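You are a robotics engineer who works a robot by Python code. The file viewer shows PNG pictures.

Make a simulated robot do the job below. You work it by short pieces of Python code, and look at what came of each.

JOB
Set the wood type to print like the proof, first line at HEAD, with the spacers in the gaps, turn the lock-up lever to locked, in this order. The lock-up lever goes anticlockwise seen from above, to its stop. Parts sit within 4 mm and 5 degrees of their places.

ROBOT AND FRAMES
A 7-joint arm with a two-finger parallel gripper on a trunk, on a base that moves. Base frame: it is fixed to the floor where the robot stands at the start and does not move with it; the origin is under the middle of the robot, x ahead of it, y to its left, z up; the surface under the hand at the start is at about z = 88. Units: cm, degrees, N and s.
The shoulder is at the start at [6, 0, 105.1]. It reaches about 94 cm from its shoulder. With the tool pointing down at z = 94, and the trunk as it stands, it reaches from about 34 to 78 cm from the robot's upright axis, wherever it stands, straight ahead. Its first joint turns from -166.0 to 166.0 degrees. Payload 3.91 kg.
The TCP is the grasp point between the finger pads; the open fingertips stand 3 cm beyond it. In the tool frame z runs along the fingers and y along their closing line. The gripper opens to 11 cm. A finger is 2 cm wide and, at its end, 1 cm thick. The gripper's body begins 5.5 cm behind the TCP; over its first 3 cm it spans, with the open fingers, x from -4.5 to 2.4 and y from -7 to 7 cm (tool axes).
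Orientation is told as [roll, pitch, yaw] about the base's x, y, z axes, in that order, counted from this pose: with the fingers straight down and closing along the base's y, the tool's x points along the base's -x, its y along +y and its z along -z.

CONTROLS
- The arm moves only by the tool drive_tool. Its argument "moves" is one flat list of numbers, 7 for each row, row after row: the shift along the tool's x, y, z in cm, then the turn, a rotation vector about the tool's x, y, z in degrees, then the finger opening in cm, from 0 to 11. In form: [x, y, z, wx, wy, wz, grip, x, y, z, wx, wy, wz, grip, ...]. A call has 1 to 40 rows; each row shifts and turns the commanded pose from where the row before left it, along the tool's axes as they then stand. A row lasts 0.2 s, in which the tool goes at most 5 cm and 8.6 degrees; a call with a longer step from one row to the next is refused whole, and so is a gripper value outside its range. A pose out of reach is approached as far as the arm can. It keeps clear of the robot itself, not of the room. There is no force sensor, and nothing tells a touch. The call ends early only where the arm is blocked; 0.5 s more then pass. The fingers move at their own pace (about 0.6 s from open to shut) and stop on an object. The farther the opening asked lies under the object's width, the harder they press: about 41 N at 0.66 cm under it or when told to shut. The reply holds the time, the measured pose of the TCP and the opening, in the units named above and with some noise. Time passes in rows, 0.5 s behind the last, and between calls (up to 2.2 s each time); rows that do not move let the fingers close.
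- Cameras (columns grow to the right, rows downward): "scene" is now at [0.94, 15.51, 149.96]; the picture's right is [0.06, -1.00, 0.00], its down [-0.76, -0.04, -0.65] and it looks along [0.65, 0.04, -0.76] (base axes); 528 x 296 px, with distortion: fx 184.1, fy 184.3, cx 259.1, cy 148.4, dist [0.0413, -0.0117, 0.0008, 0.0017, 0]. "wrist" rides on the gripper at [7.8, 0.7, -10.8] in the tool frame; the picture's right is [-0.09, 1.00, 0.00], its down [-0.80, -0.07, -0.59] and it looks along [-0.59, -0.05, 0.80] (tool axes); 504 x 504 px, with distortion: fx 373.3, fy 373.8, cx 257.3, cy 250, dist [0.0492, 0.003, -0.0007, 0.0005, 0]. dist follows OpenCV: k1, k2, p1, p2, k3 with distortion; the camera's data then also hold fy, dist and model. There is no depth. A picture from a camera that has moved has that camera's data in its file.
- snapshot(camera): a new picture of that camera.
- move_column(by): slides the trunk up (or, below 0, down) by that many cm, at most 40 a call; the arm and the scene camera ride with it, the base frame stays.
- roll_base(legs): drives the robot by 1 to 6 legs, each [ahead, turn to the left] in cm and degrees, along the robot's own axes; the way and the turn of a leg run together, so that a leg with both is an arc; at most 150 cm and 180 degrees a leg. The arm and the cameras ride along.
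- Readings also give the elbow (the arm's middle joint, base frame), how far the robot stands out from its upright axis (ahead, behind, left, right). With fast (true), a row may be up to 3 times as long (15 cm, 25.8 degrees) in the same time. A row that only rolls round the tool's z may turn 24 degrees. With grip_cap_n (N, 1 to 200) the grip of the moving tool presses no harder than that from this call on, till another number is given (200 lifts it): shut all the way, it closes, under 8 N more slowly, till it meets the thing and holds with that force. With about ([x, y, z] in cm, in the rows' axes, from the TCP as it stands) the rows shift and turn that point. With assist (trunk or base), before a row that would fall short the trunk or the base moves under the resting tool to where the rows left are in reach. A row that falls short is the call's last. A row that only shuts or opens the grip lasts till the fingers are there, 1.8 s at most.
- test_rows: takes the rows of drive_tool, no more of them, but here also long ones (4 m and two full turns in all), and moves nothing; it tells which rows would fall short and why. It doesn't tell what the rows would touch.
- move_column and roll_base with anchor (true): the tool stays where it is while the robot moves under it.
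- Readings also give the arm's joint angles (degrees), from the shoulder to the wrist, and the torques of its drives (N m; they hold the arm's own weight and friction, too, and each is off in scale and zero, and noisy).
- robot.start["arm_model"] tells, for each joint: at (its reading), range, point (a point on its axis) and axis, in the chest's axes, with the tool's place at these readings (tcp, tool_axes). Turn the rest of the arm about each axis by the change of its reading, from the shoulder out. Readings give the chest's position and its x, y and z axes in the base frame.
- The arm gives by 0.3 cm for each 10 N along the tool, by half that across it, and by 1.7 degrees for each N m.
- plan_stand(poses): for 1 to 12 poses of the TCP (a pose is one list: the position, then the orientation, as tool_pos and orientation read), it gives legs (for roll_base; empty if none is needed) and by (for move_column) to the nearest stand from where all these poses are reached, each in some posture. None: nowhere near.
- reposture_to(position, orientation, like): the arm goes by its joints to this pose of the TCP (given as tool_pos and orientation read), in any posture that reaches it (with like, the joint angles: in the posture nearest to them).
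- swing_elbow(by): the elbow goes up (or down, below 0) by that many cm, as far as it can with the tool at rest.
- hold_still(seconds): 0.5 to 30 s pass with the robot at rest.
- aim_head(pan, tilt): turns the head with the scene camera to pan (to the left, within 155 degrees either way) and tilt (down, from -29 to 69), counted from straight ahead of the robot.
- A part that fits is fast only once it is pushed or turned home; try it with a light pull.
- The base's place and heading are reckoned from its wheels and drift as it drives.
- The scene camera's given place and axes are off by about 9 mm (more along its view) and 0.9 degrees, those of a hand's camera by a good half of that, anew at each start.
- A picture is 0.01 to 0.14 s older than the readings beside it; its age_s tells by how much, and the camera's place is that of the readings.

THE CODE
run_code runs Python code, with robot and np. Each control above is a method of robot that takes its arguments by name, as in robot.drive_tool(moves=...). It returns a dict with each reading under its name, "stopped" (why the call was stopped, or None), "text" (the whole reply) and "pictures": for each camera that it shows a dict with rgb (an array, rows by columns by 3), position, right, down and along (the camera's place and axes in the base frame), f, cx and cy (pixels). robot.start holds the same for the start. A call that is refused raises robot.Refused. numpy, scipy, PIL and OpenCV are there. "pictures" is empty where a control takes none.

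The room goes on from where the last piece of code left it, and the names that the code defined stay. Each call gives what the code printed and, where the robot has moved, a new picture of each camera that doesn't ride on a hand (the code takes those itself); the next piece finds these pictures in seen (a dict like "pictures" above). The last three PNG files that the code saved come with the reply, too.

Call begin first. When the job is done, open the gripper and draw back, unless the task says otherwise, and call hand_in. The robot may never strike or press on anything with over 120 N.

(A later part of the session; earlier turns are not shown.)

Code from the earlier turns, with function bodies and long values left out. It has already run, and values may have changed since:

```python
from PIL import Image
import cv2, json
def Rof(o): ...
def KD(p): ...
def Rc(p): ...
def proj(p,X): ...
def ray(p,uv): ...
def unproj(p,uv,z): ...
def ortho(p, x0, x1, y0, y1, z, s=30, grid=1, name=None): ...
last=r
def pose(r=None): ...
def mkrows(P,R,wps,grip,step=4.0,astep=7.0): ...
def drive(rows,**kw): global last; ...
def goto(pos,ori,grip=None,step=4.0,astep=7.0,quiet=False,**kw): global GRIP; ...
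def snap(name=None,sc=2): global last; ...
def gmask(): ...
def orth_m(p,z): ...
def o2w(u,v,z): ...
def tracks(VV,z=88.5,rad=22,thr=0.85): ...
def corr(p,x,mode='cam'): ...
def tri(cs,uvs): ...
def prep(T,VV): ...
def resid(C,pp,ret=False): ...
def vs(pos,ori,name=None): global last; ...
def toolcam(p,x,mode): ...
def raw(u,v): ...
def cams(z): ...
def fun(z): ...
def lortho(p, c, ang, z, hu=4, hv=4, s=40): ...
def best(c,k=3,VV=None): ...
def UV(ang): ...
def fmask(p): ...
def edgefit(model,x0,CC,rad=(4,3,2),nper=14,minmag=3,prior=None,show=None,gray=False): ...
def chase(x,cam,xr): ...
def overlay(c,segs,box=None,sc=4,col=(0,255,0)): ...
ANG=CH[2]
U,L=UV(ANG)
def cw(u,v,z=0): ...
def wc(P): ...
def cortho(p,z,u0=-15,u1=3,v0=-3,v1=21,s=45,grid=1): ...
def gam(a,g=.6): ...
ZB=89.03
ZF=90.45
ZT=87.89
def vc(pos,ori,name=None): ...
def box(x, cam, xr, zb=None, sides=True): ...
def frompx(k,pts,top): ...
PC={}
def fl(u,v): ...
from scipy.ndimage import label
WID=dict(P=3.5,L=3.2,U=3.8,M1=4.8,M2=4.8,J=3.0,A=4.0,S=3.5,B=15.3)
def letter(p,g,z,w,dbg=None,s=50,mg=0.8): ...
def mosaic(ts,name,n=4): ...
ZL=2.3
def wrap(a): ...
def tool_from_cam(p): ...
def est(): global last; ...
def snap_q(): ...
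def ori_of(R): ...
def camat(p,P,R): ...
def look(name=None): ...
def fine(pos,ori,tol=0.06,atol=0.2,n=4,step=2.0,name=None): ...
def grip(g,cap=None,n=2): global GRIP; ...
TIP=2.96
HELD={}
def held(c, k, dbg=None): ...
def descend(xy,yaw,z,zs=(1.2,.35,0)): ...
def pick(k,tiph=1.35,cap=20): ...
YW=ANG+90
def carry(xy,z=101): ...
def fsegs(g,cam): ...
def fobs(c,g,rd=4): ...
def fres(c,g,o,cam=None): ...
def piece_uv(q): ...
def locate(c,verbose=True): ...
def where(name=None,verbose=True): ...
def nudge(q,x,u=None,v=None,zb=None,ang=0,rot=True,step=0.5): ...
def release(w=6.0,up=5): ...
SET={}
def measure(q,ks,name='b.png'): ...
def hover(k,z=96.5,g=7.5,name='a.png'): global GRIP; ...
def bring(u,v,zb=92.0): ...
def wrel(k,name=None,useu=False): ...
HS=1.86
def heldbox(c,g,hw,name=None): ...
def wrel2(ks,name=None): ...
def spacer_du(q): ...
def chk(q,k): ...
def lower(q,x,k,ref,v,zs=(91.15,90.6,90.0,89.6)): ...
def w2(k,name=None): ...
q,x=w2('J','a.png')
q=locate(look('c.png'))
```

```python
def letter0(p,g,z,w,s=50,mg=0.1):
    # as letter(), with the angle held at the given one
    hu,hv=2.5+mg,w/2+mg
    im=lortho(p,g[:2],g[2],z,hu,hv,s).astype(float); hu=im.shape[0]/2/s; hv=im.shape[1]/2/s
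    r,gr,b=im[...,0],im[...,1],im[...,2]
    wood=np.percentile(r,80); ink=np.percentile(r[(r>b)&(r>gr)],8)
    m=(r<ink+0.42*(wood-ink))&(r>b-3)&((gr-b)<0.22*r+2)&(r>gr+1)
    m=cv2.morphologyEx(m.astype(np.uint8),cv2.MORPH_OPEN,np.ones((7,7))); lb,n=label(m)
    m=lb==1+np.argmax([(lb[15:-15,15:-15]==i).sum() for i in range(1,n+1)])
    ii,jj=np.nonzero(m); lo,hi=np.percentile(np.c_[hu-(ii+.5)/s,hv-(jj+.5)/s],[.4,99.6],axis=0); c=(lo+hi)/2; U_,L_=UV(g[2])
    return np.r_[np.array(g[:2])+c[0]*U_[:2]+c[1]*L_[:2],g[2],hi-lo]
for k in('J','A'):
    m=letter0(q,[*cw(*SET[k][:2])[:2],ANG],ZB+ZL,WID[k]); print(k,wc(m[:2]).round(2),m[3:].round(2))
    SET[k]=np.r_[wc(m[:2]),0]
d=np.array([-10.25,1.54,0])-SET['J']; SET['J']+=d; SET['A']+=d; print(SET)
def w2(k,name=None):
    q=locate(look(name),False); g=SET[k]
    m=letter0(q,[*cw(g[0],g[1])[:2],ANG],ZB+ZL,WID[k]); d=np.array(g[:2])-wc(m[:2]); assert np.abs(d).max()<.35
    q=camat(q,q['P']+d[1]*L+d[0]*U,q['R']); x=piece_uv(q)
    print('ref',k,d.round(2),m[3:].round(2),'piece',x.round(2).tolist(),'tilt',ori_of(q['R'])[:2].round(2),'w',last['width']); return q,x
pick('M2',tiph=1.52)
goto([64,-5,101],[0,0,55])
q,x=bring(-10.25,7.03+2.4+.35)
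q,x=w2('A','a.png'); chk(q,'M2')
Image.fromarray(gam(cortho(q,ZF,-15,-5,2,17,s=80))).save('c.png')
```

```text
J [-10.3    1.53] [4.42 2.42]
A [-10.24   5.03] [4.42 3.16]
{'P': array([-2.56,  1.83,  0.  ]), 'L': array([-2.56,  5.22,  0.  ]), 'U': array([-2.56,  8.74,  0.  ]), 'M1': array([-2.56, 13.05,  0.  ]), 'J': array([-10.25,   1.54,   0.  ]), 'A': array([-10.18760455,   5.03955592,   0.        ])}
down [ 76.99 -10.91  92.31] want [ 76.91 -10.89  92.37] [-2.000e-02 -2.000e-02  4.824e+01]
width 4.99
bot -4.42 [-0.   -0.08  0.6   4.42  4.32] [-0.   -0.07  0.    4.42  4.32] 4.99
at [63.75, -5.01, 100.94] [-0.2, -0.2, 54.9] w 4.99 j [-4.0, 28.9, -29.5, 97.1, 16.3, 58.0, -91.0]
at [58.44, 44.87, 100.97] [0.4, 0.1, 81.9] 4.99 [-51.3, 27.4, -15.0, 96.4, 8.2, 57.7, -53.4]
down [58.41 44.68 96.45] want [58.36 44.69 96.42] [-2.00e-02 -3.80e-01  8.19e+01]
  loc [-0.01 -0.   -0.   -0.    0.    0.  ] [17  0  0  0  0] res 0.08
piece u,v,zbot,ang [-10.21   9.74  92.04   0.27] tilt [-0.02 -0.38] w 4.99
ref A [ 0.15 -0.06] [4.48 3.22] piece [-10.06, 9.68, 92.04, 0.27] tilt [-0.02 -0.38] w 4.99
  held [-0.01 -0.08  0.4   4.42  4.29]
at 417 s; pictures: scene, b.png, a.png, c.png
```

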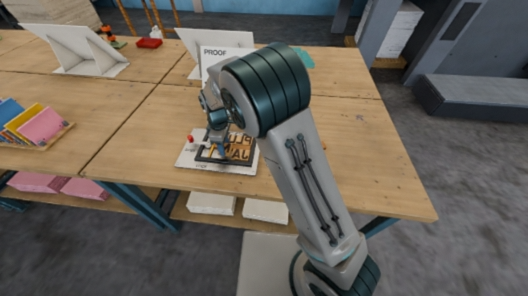

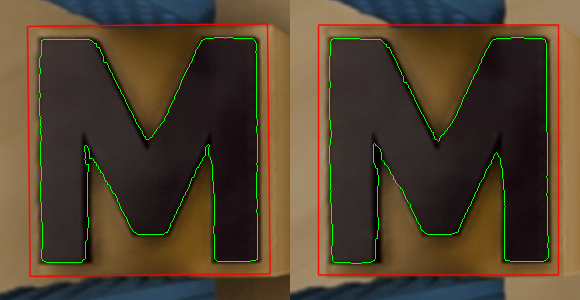

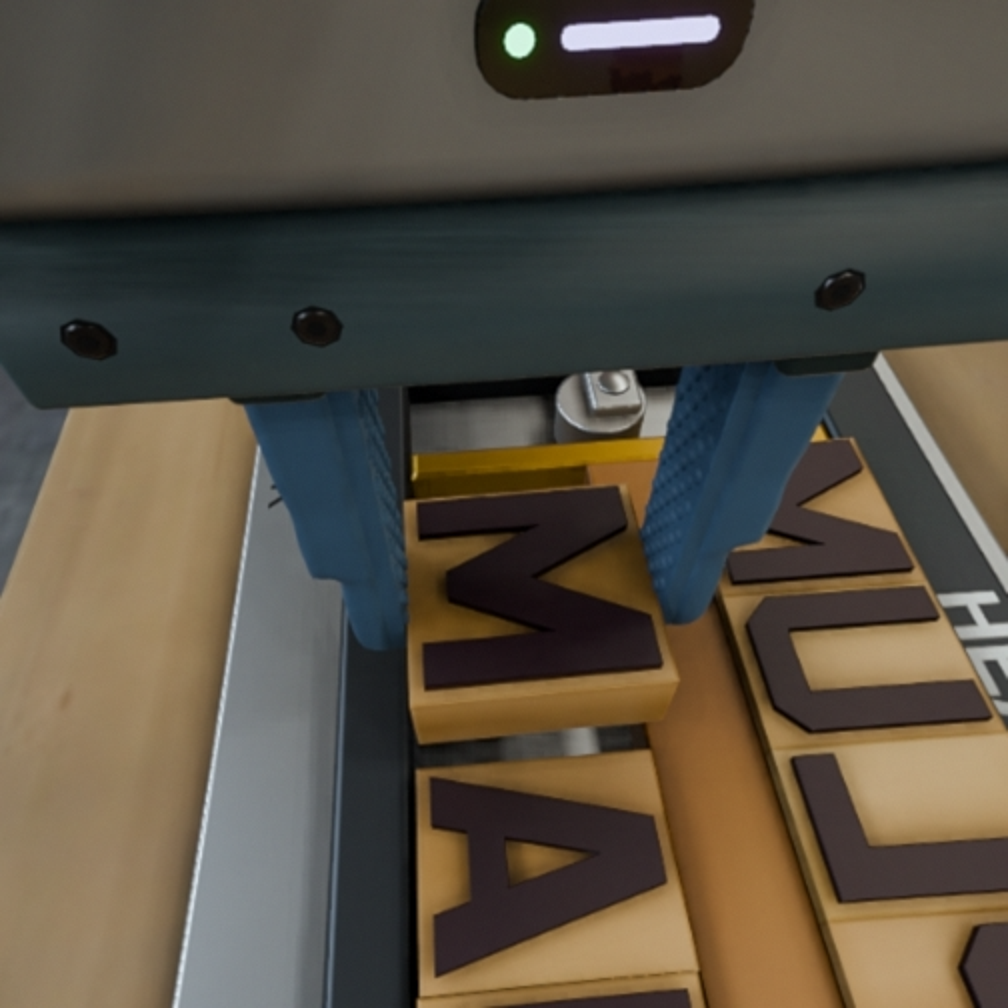

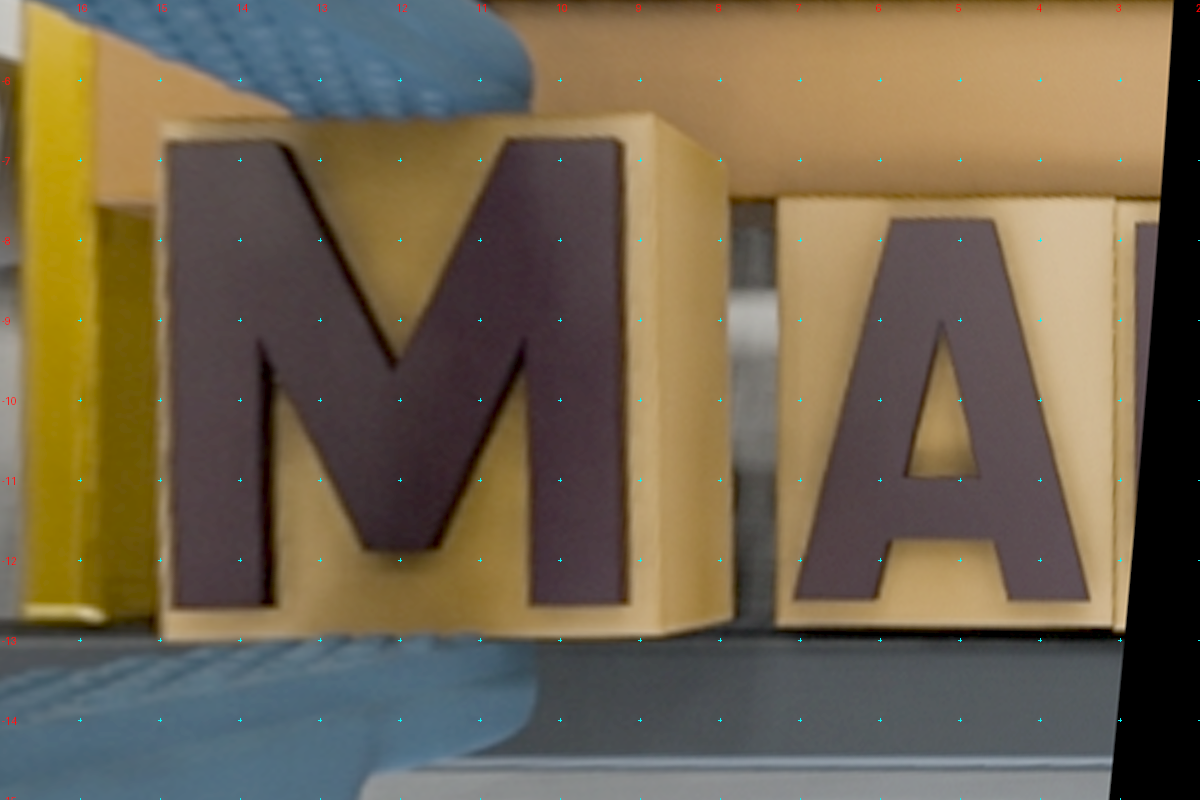

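```python
q,x=lower(q,x,'M2','A',9.75,zs=(91.5,91.1,90.6,90.0,89.7))
nudge(q,x,-10.23,9.39,89.58,rot=False,step=.2); q,x=w2('A','a.png'); chk(q,'M2')
```

```text
ref A [ 0.09 -0.11] [4.44 3.2 ] piece [-10.23, 9.76, 91.36, 0.25] tilt [ 0.03 -0.35] w 4.99
  held [-0.01 -0.08  0.4   4.42  4.3 ]
ref A [ 0.16 -0.03] [4.46 3.24] piece [-10.34, 9.76, 91.22, 0.32] tilt [-0.03 -0.36] w 4.99
  held [-0.01 -0.08  0.4   4.42  4.3 ]
ref A [ 0.14 -0.07] [4.46 3.24] piece [-10.21, 9.69, 91.06, 0.25] tilt [ 0.02 -0.37] w 4.99
ref A [ 0.18 -0.09] [4.5  3.24] piece [-10.31, 9.82, 90.69, 0.25] tilt [ 0.   -0.37] w 4.99
  held [-0.01 -0.08  0.4   4.42  4.3 ]
ref A [ 0.18 -0.01] [4.46 3.24] piece [-10.16, 9.68, 89.94, 0.24] tilt [-0.01 -0.37] w 4.99
  held [-0.01 -0.08  0.2   4.42  4.3 ]
ref A [ 0.15 -0.02] [4.48 3.22] piece [-10.17, 9.85, 89.63, 0.24] tilt [ 0.02 -0.41] w 4.99
  held [-0.01 -0.08  0.4   4.42  4.3 ]
ref A [ 0.15 -0.05] [4.48 3.24] piece [-10.26, 9.48, 89.59, 0.05] tilt [-0.13 -0.5 ] w 4.99
  held [-0.01 -0.08  0.4   4.42  4.29]
at 425 s; pictures: scene, a.png
```

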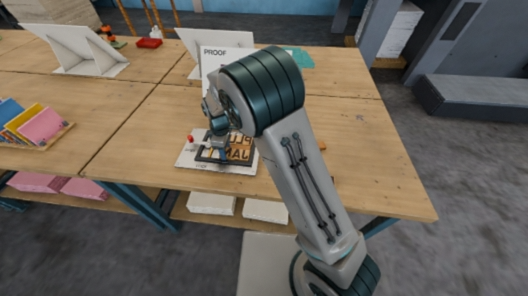

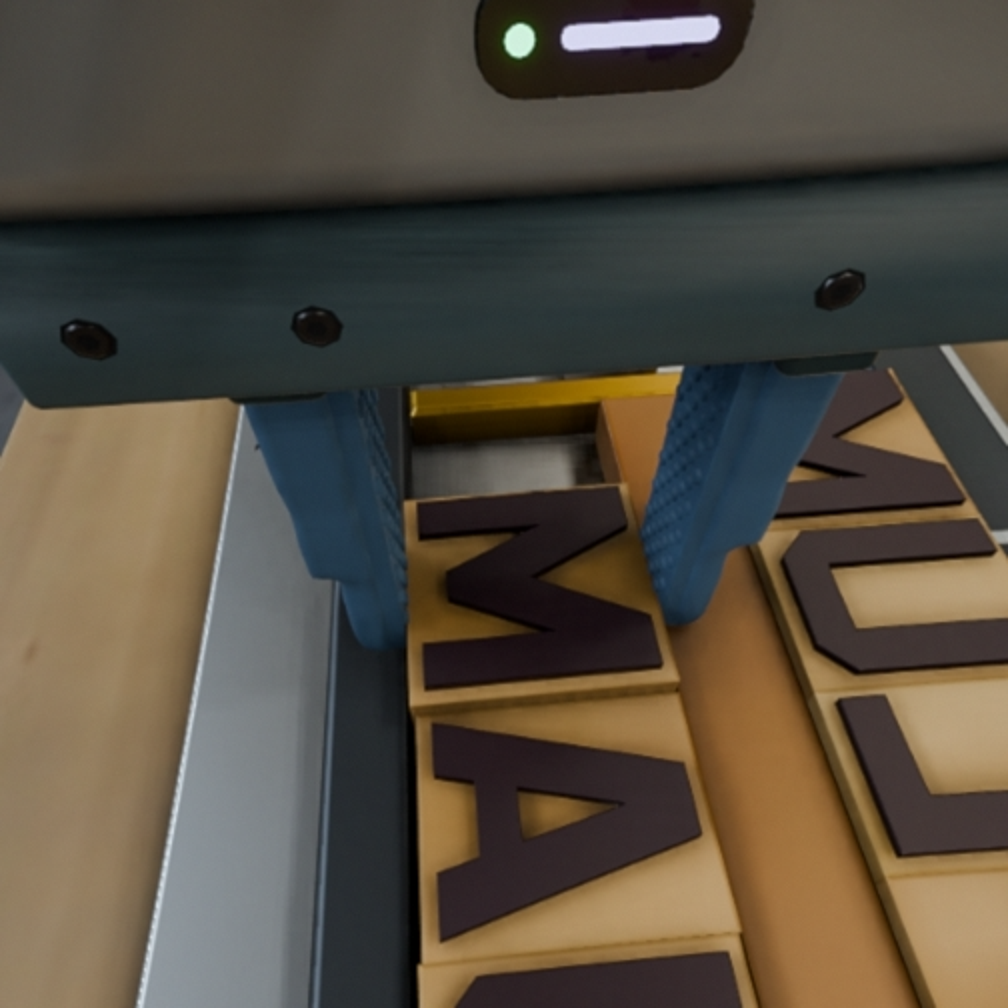

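```python
nudge(q,x,None,x[1]-0.04,89.52,rot=False); q,x=w2('A')
release(5.8,up=6)
T0=cw(-8.5,11); goto([T0[0],T0[1],101],[0,0,YW],grip=11)
q=locate(look('a.png')); SET['M2']=[-10.25,9.45]
for k in('A','M2','U','M1'):
    m=letter0(q,[*cw(*SET[k][:2])[:2],ANG],ZB+ZL,WID[k]); print(k,wc(m[:2]).round(2),m[3:].round(2))
Image.fromarray(gam(cortho(q,ZF,-15,1,2,20,s=60))).save('c.png')
```

```text
ref A [ 0.16 -0.05] [4.46 3.24] piece [-10.25, 9.48, 89.59, 0.05] tilt [-0.14 -0.49] w 4.99
width 5.84
at [60.22, 45.81, 100.9] [0.1, 0.1, 81.5] w 10.98 j [-50.7, 29.8, -15.1, 92.3, 8.7, 59.1, -53.3]
  loc [-0.04 -0.12 -0.   -0.01  0.01  0.  ] [22  0  0 45  0] res 0.11
A [-10.28   5.39] [4.44 2.36]
M2 [-10.35   9.42] [4.42 4.24]
U [-2.57  8.71] [4.48 3.28]
M1 [-2.57 13.02] [4.44 4.28]
at 430 s; pictures: scene, a.png, c.png
```

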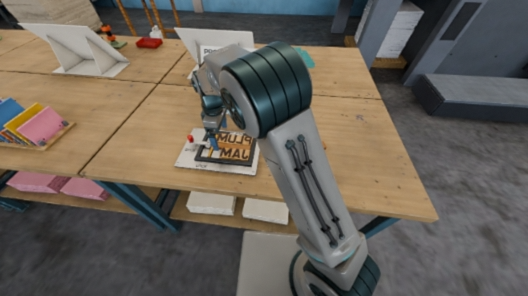

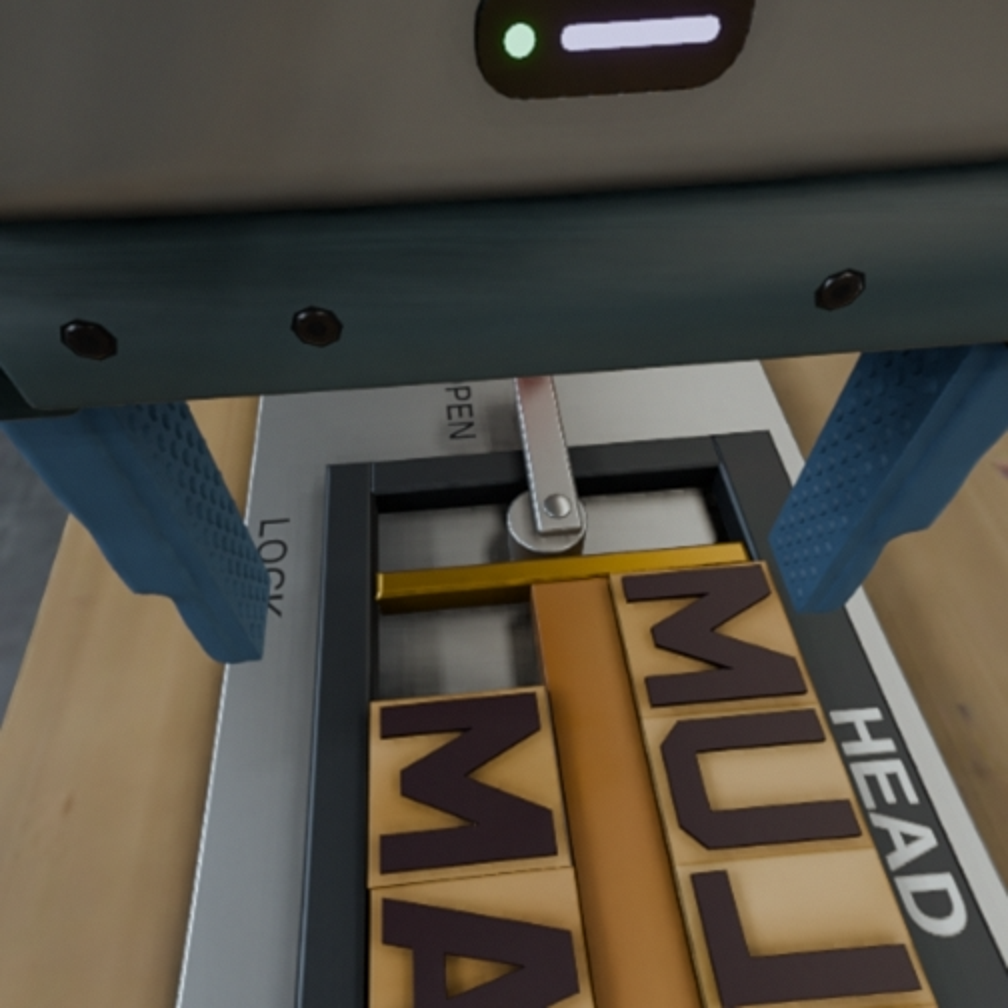

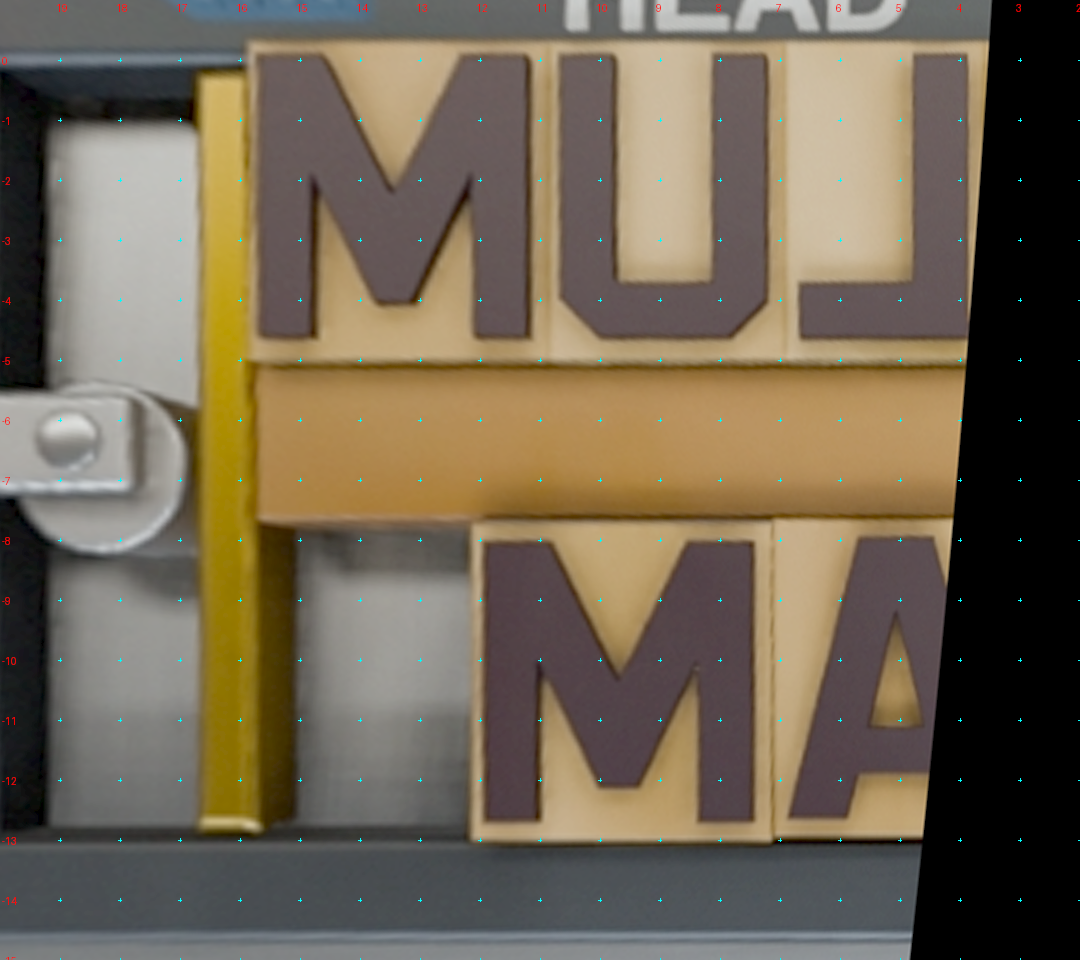

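```python
SET['M2']=np.array([-10.25,9.45,0])
S=PC['S'].copy(); S[5]=ZT+HS; S[6]=ZT; ys=S[2]+90
GRIP=7
goto([58,25,102],[0,0,45]); goto([S[0],S[1],101],[0,0,ys]); goto([S[0],S[1],96.5],[0,0,ys],step=1.5)
c=look()
x,e,n_=edgefit(box,S,[c],rad=(6,3,2),nper=20,prior=[1,1,5,.2,.2,.01,.01]); print(x.round(2),e,n_,S.round(2))
Image.fromarray(overlay(c,box(x,c['position'],None),1000,5)).save('a.png'); S=x.copy()
```

```text
at [57.93, 24.64, 101.98] [0.3, -0.2, 44.8] w 6.97 j [-42.2, 15.7, -28.5, 114.1, 9.9, 52.5, -41.2]
at [62.89, 5.23, 101.3] [-0.2, -0.3, 5.8] w 6.97 j [-23.8, 25.2, -39.2, 105.4, 19.1, 55.6, -34.2]
at [63.14, 5.18, 96.34] [0.0, 0.0, 5.8] w 6.97 j [-21.2, 29.7, -36.2, 107.3, 22.2, 50.2, -36.7]
[ 63.22   4.91 -84.12   5.06   3.49  89.53  87.91] 0.3328548719977696 140 [ 63.17   5.19 -84.24   5.04   3.51  89.75  87.89]
at 435 s; pictures: scene, a.png
```

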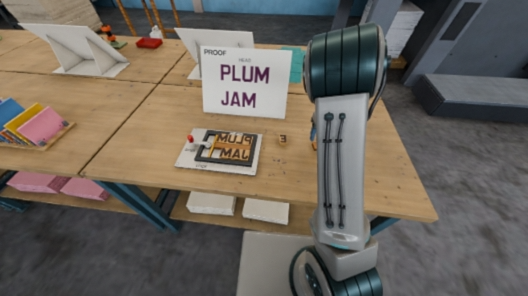

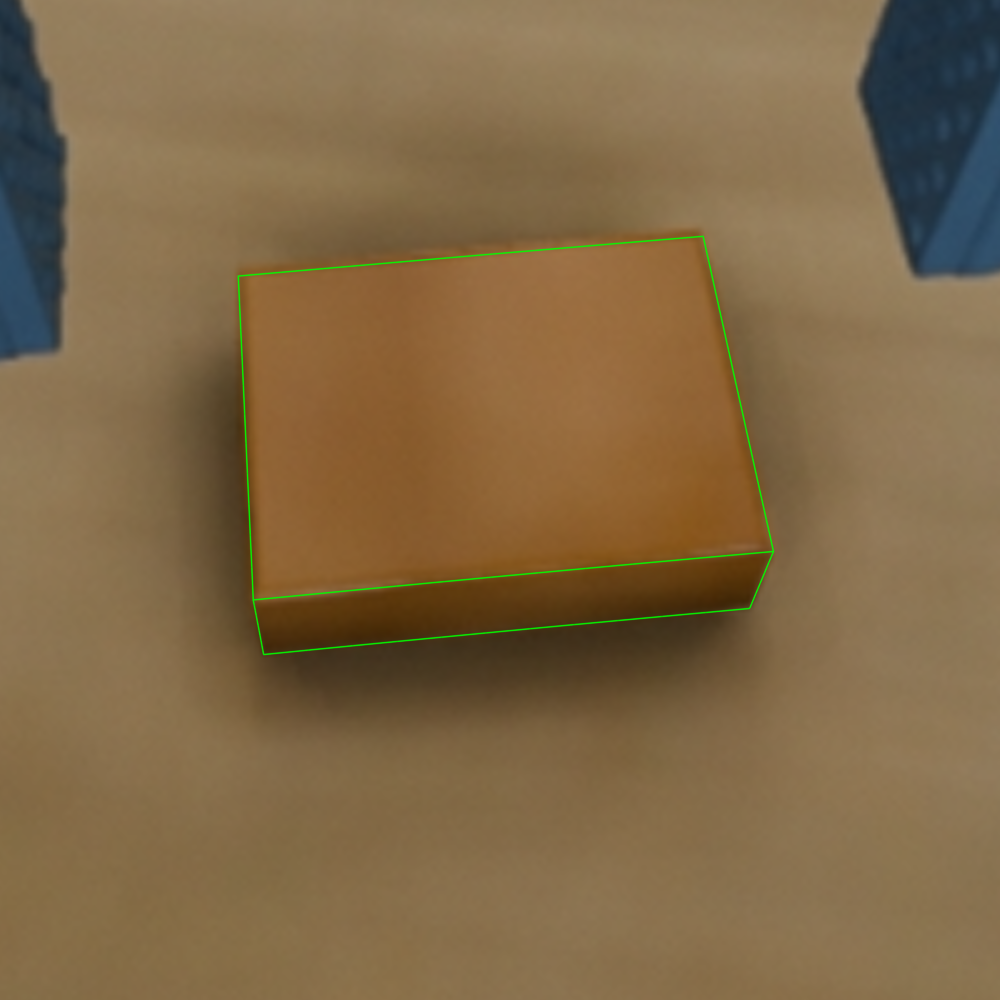

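```python
c=descend([S[0]-.08,S[1]+.03],ys,ZT+1.17+TIP); z0=c['P'][2]
grip(0,cap=20); c=look(); HELD['bot']=ZT-(z0+c['P'][2])/2; HELD['k']='S'; cS0=c
goto(c['P']+[0,0,2],[0,0,ys],step=1,quiet=True); goto(c['P']+[0,0,7],[0,0,ys],step=2.5,quiet=True)
c=look(); print(last['width'],HELD['bot'])
qv=camat(c,np.zeros(3),Rof([0,0,90]))
x,e,n_=edgefit(box,[0,0,0,5,3.55,HELD['bot']+1.8,HELD['bot']],[qv],rad=(7,3,2),nper=24,prior=[1,1,5,.3,.3,.5,.002]); print(x.round(2),e,n_)
Image.fromarray(overlay(qv,box(x,qv['position'],None),1000,5)).save('a.png')
Image.fromarray(np.hstack([cS0['rgb'][::-1,::-1][220:380,170:370],c['rgb'][::-1,::-1][220:380,170:370]])).resize((1600,640),Image.BICUBIC).save('b.png')
```

```text
down [63.21  4.84 91.98] want [63.14  4.94 92.02] [0.12 0.09 5.67]
width 4.97
4.97 -4.084538802151698
[-0.01  0.02  0.12  5.12  3.48 -2.33 -4.08] 0.08169593403906576 122
at 444 s; pictures: scene, a.png, b.png
```

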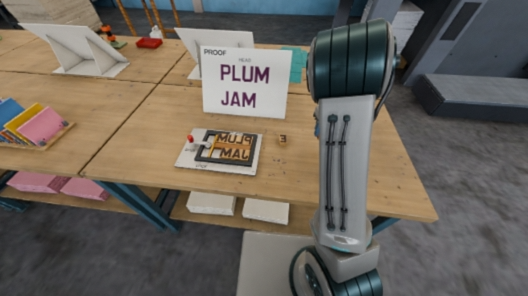

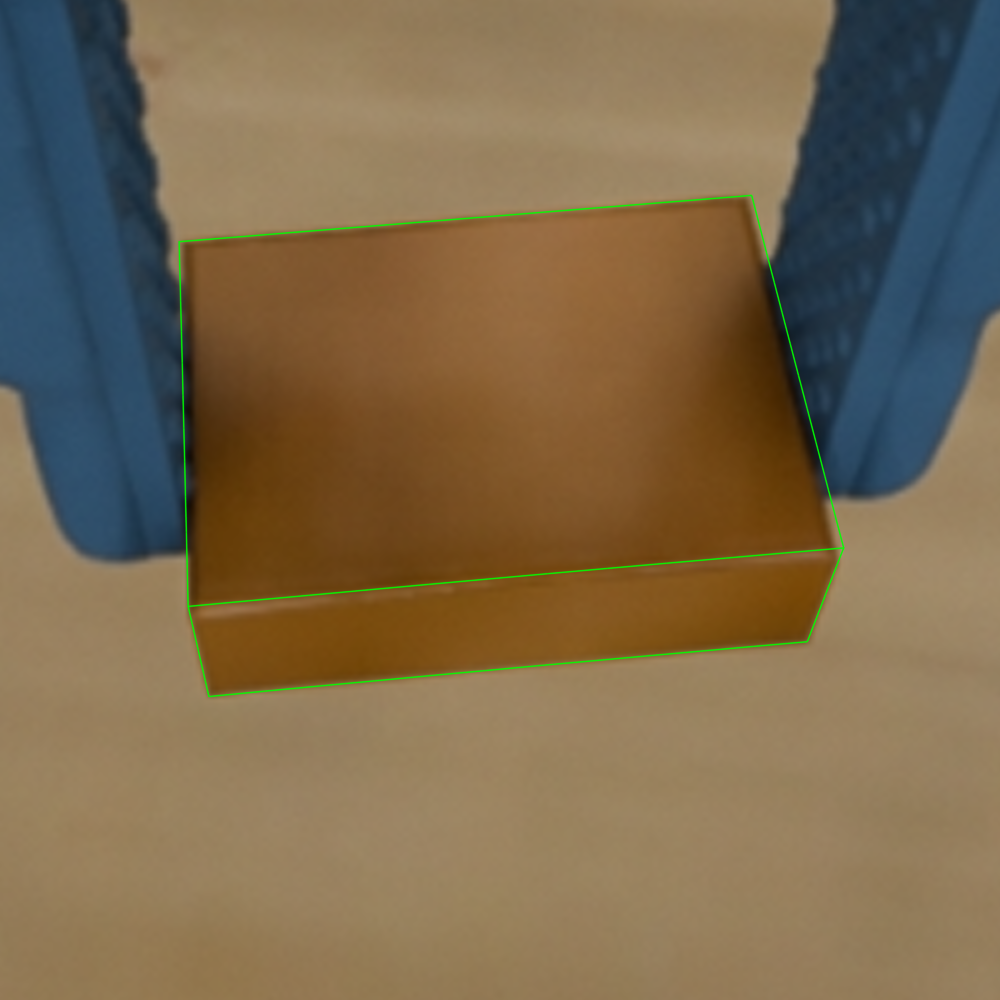

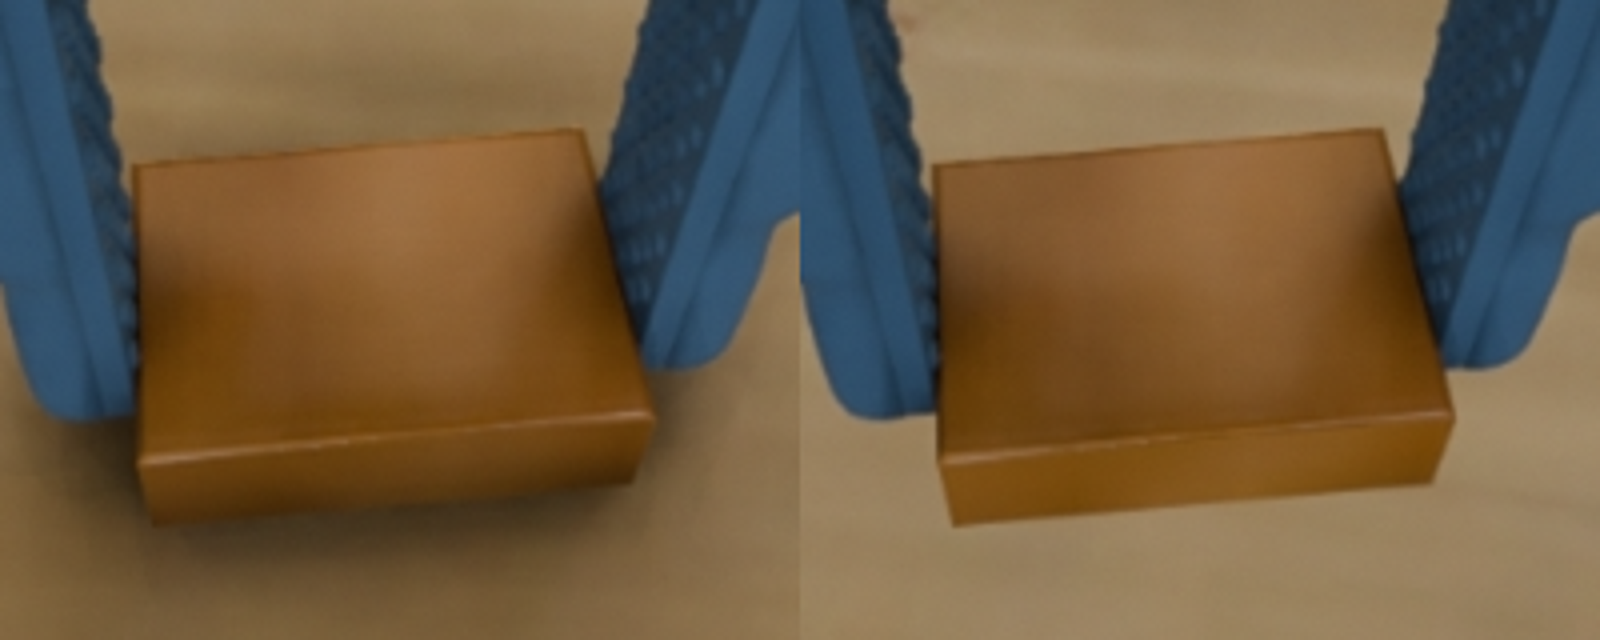

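```python
HELD['h']=x[:3].copy(); cS1=c
def chk(q,k):
    a=cv2.cvtColor(cS1['rgb'][::-1,::-1][255:345,212:325].copy(),cv2.COLOR_RGB2GRAY)
    qv=camat(q,np.zeros(3),Rof([0,0,90]))
    x,e,n_=edgefit(box,[*HELD['h'],5.1,3.48,HELD['bot']+1.75,HELD['bot']],[qv],rad=(3,2),nper=16,prior=[1,1,5,.01,.01,.005,.002]); print('  held',x[:3].round(2),round(e,2))
    assert abs(x[1]-HELD['h'][1])<0.12
q,x=bring(-10.3,13.8)
q,x=w2('M2','a.png'); chk(q,'S')
Image.fromarray(gam(cortho(q,ZF,-15,-4,6,21,s=80))).save('c.png')
```

```text
at [59.02, 48.7, 100.79] [-0.2, 0.2, 81.4] 4.97 [-52.6, 31.0, -13.4, 90.4, 7.5, 59.5, -49.2]
down [58.87 48.65 96.17] want [58.9  48.68 96.08] [-7.000e-02 -2.500e-01  8.147e+01]
  loc [-0.01 -0.1  -0.   -0.    0.   -0.01] [13  0  0 22  0] res 0.11
piece u,v,zbot,ang [-10.34  13.7   92.08  -0.18] tilt [-0.06 -0.24] w 4.97
ref M2 [0.11 0.05] [4.44 4.28] piece [-10.23, 13.76, 92.07, -0.18] tilt [-0.06 -0.24] w 4.97
  held [-0.03  0.02  0.19] 0.19
at 454 s; pictures: scene, a.png, c.png
```

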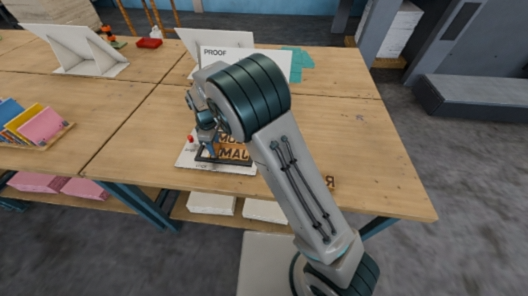

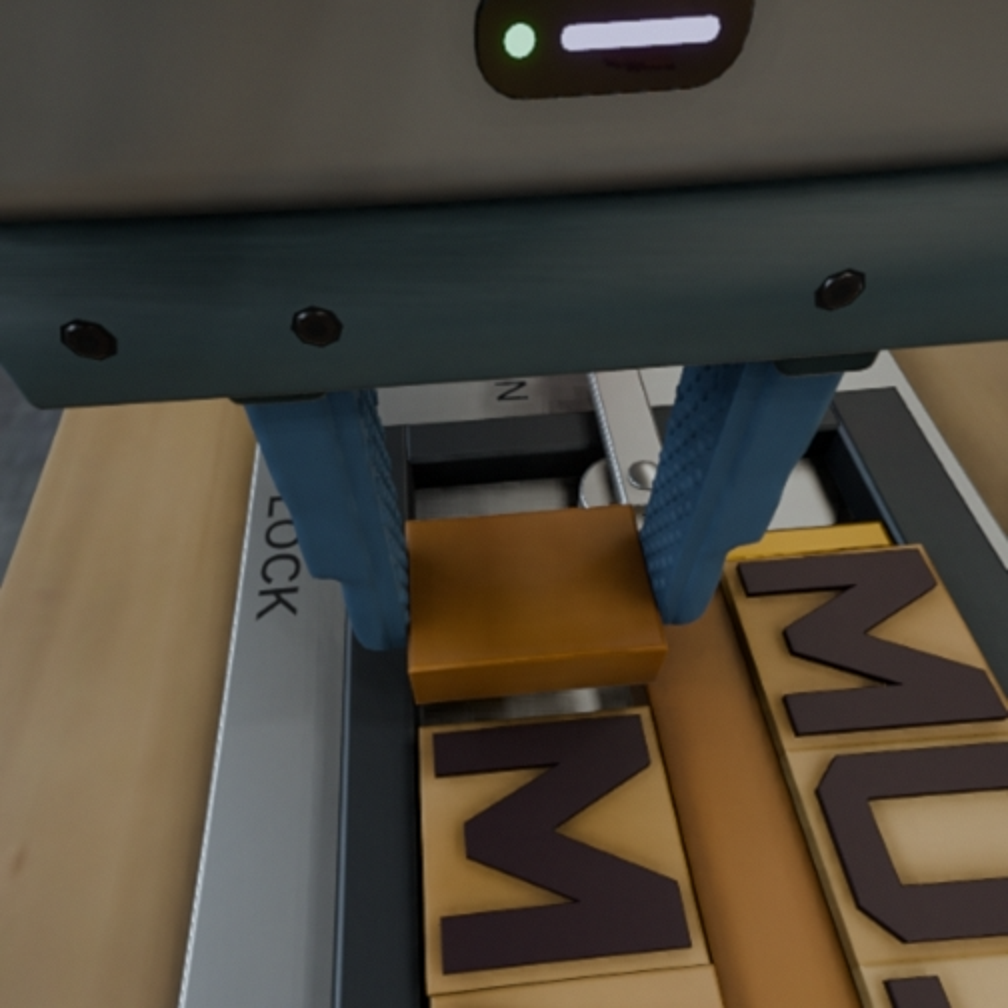

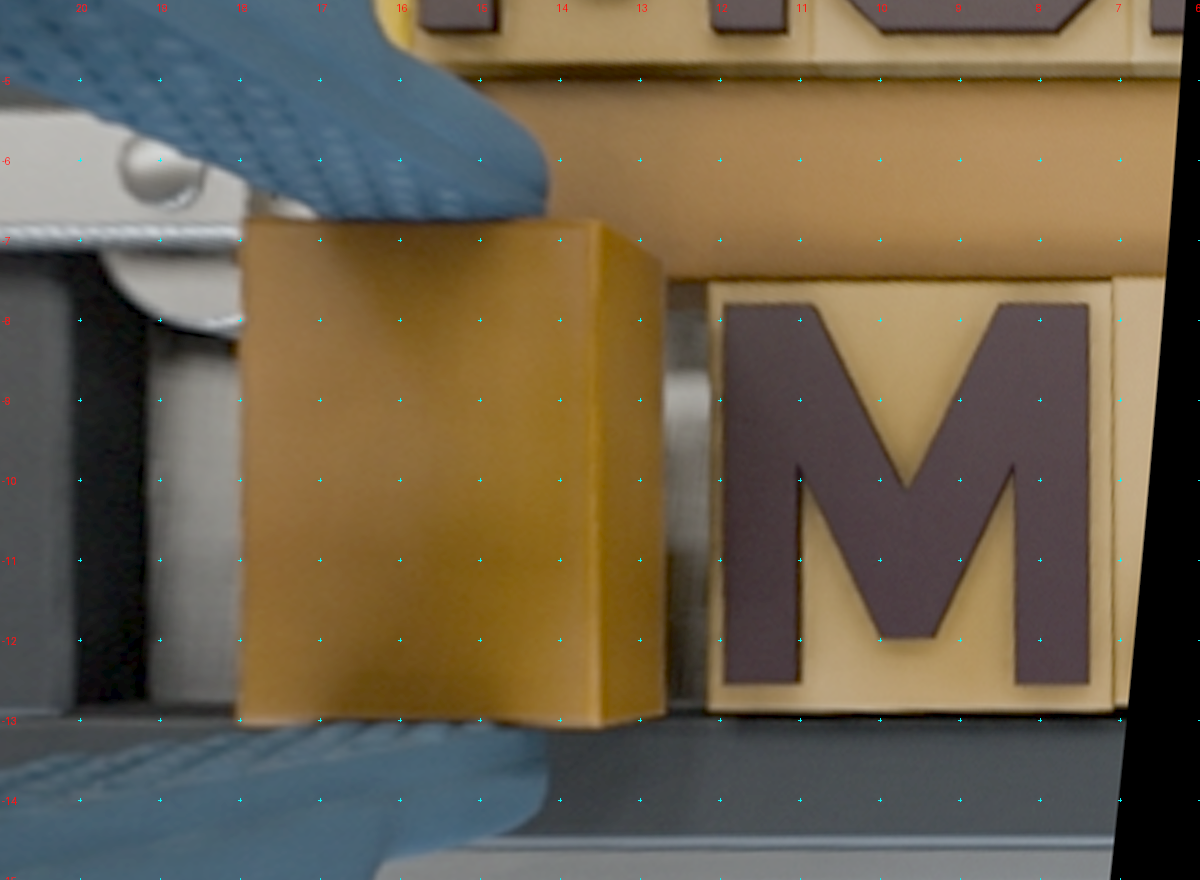

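```python
for z in (91.45,91.05,90.6,90.2,89.92):
    nudge(q,x,x[0]+.55*(-10.25-x[0]),x[1]+.55*(13.77-x[1]),z,rot=False,step=.4); q,x=w2('M2','a.png'); chk(q,'S')
    assert abs(x[0]+10.25)<.13 and abs(x[1]-13.78)<.17
```

```text
ref M2 [0.16 0.08] [4.46 4.3 ] piece [-10.2, 13.72, 91.51, -0.19] tilt [-0.08 -0.24] w 4.97
  held [-0.03  0.03  0.22] 0.19
ref M2 [ 0.11 -0.03] [4.44 4.28] piece [-10.17, 13.7, 90.94, -0.15] tilt [-0.11 -0.25] w 4.97
  held [-0.05 -0.01  0.45] 0.29
ref M2 [ 0.09 -0.01] [4.44 4.28] piece [-10.27, 13.72, 90.6, -0.16] tilt [-0.09 -0.27] w 4.97
  held [-0.03 -0.01  0.26] 0.24
ref M2 [0.06 0.  ] [4.42 4.26] piece [-10.25, 13.77, 90.13, -0.2] tilt [-0.1  -0.25] w 4.97
  held [-0.02  0.19 -0.2 ] 0.46
Traceback (most recent call last):
  File "code70", line 3, in <module>
    nudge(q,x,x[0]+.55*(-10.25-x[0]),x[1]+.55*(13.77-x[1]),z,rot=False,step=.4); q,x=w2('M2','a.png'); chk(q,'S')
                                                                                                       ~~~^^^^^^^
  File "code69", line 7, in chk
    assert abs(x[1]-HELD['h'][1])<0.12
           ^^^^^^^^^^^^^^^^^^^^^^^^^^^
AssertionError
at 459 s; pictures: scene, a.png
```

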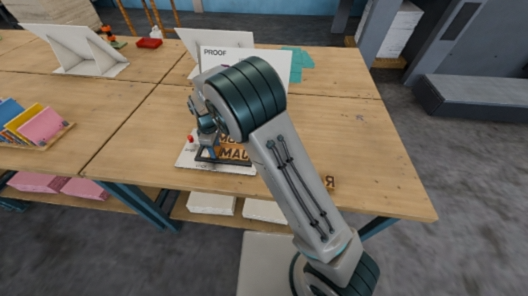

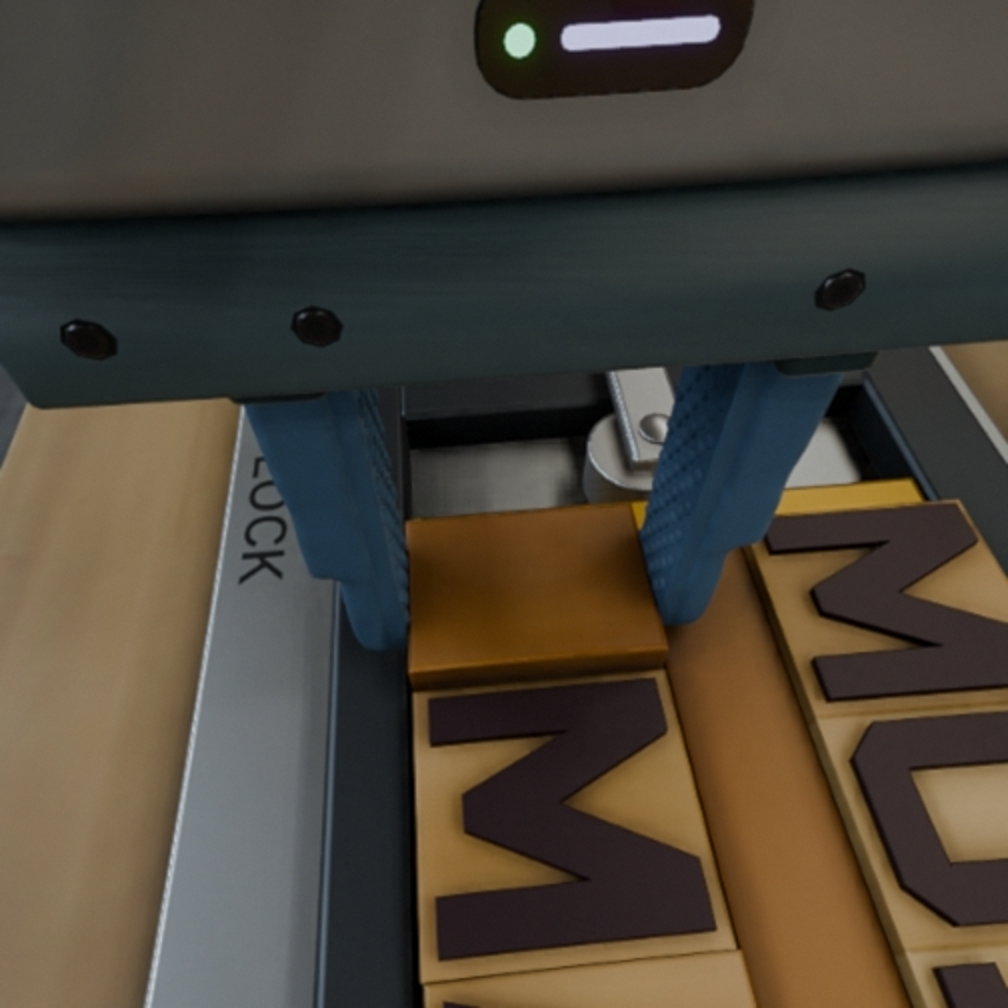

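```python
def cmp(q): Image.fromarray(np.hstack([gam(cS1['rgb'][::-1,::-1][235:365,190:350]),gam(q['rgb'][::-1,::-1][235:365,190:350])])).resize((1600,650),Image.BICUBIC).save('b.png')
cmp(q); print(last['joint torques'])
```

```text
[0.86, -20.28, -1.42, -7.46, -0.07, -0.09, -0.07]
at 459 s; pictures: b.png
```

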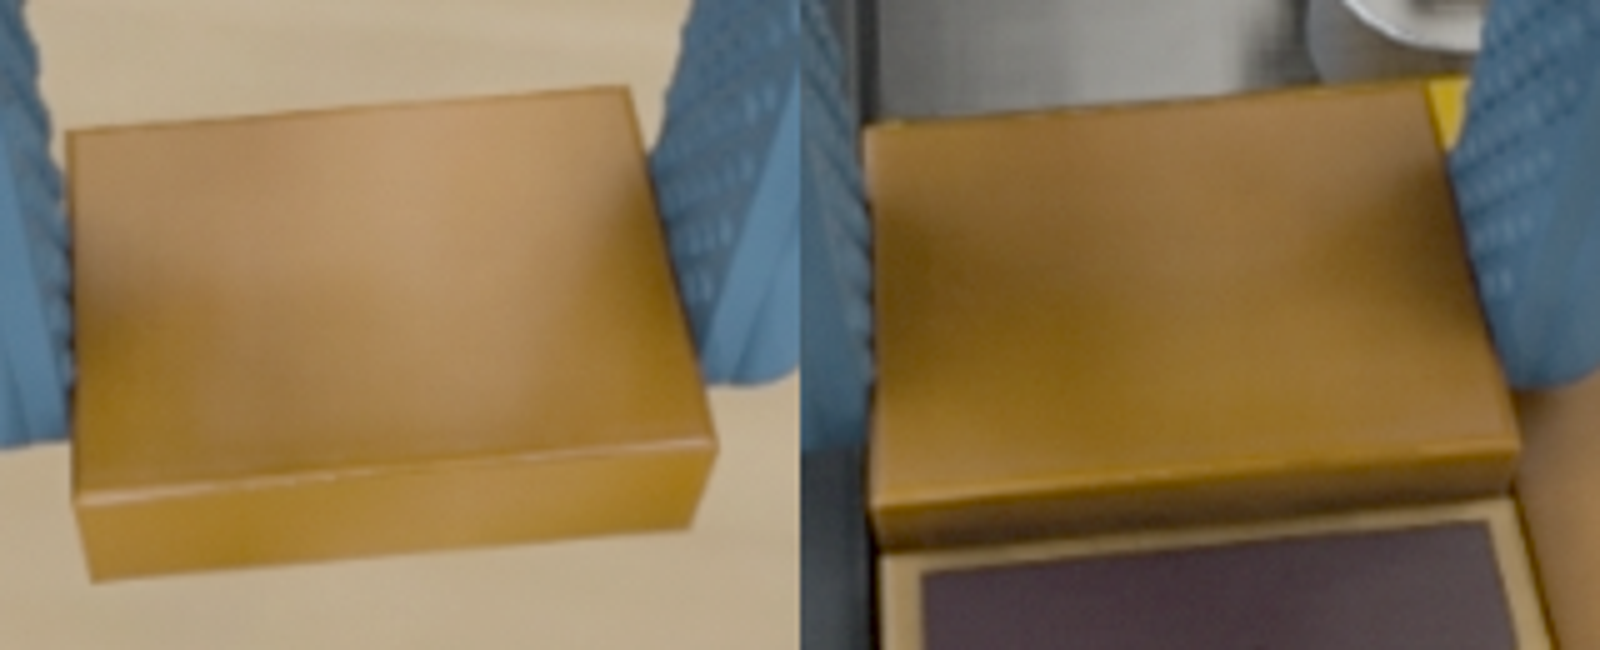

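```python
nudge(q,x,None,13.72,89.9,rot=False,step=.3); q,x=w2('M2'); cmp(q)
release(5.7,up=6)
T0=cw(-6,6.5); goto([T0[0],T0[1],105],[0,0,YW],grip=11)
q=locate(look('a.png'))
Image.fromarray(gam(cortho(q,ZB+2.0,-15,3,-2,21,s=55),.8)).save('c.png')
```

```text
ref M2 [ 0.15 -0.06] [4.48 4.3 ] piece [-10.24, 13.66, 90.04, -0.19] tilt [-0.06 -0.21] w 4.97
width 5.71
at [62.16, 40.64, 105.04] [-0.2, 0.1, 81.5] w 10.93 j [-46.2, 25.9, -16.4, 91.6, 7.6, 63.6, -58.5]
  loc [-0.03 -0.07 -0.   -0.01  0.01  0.03] [48  0  0 45  0] res 0.12
at 463 s; pictures: scene, b.png, a.png, c.png
```

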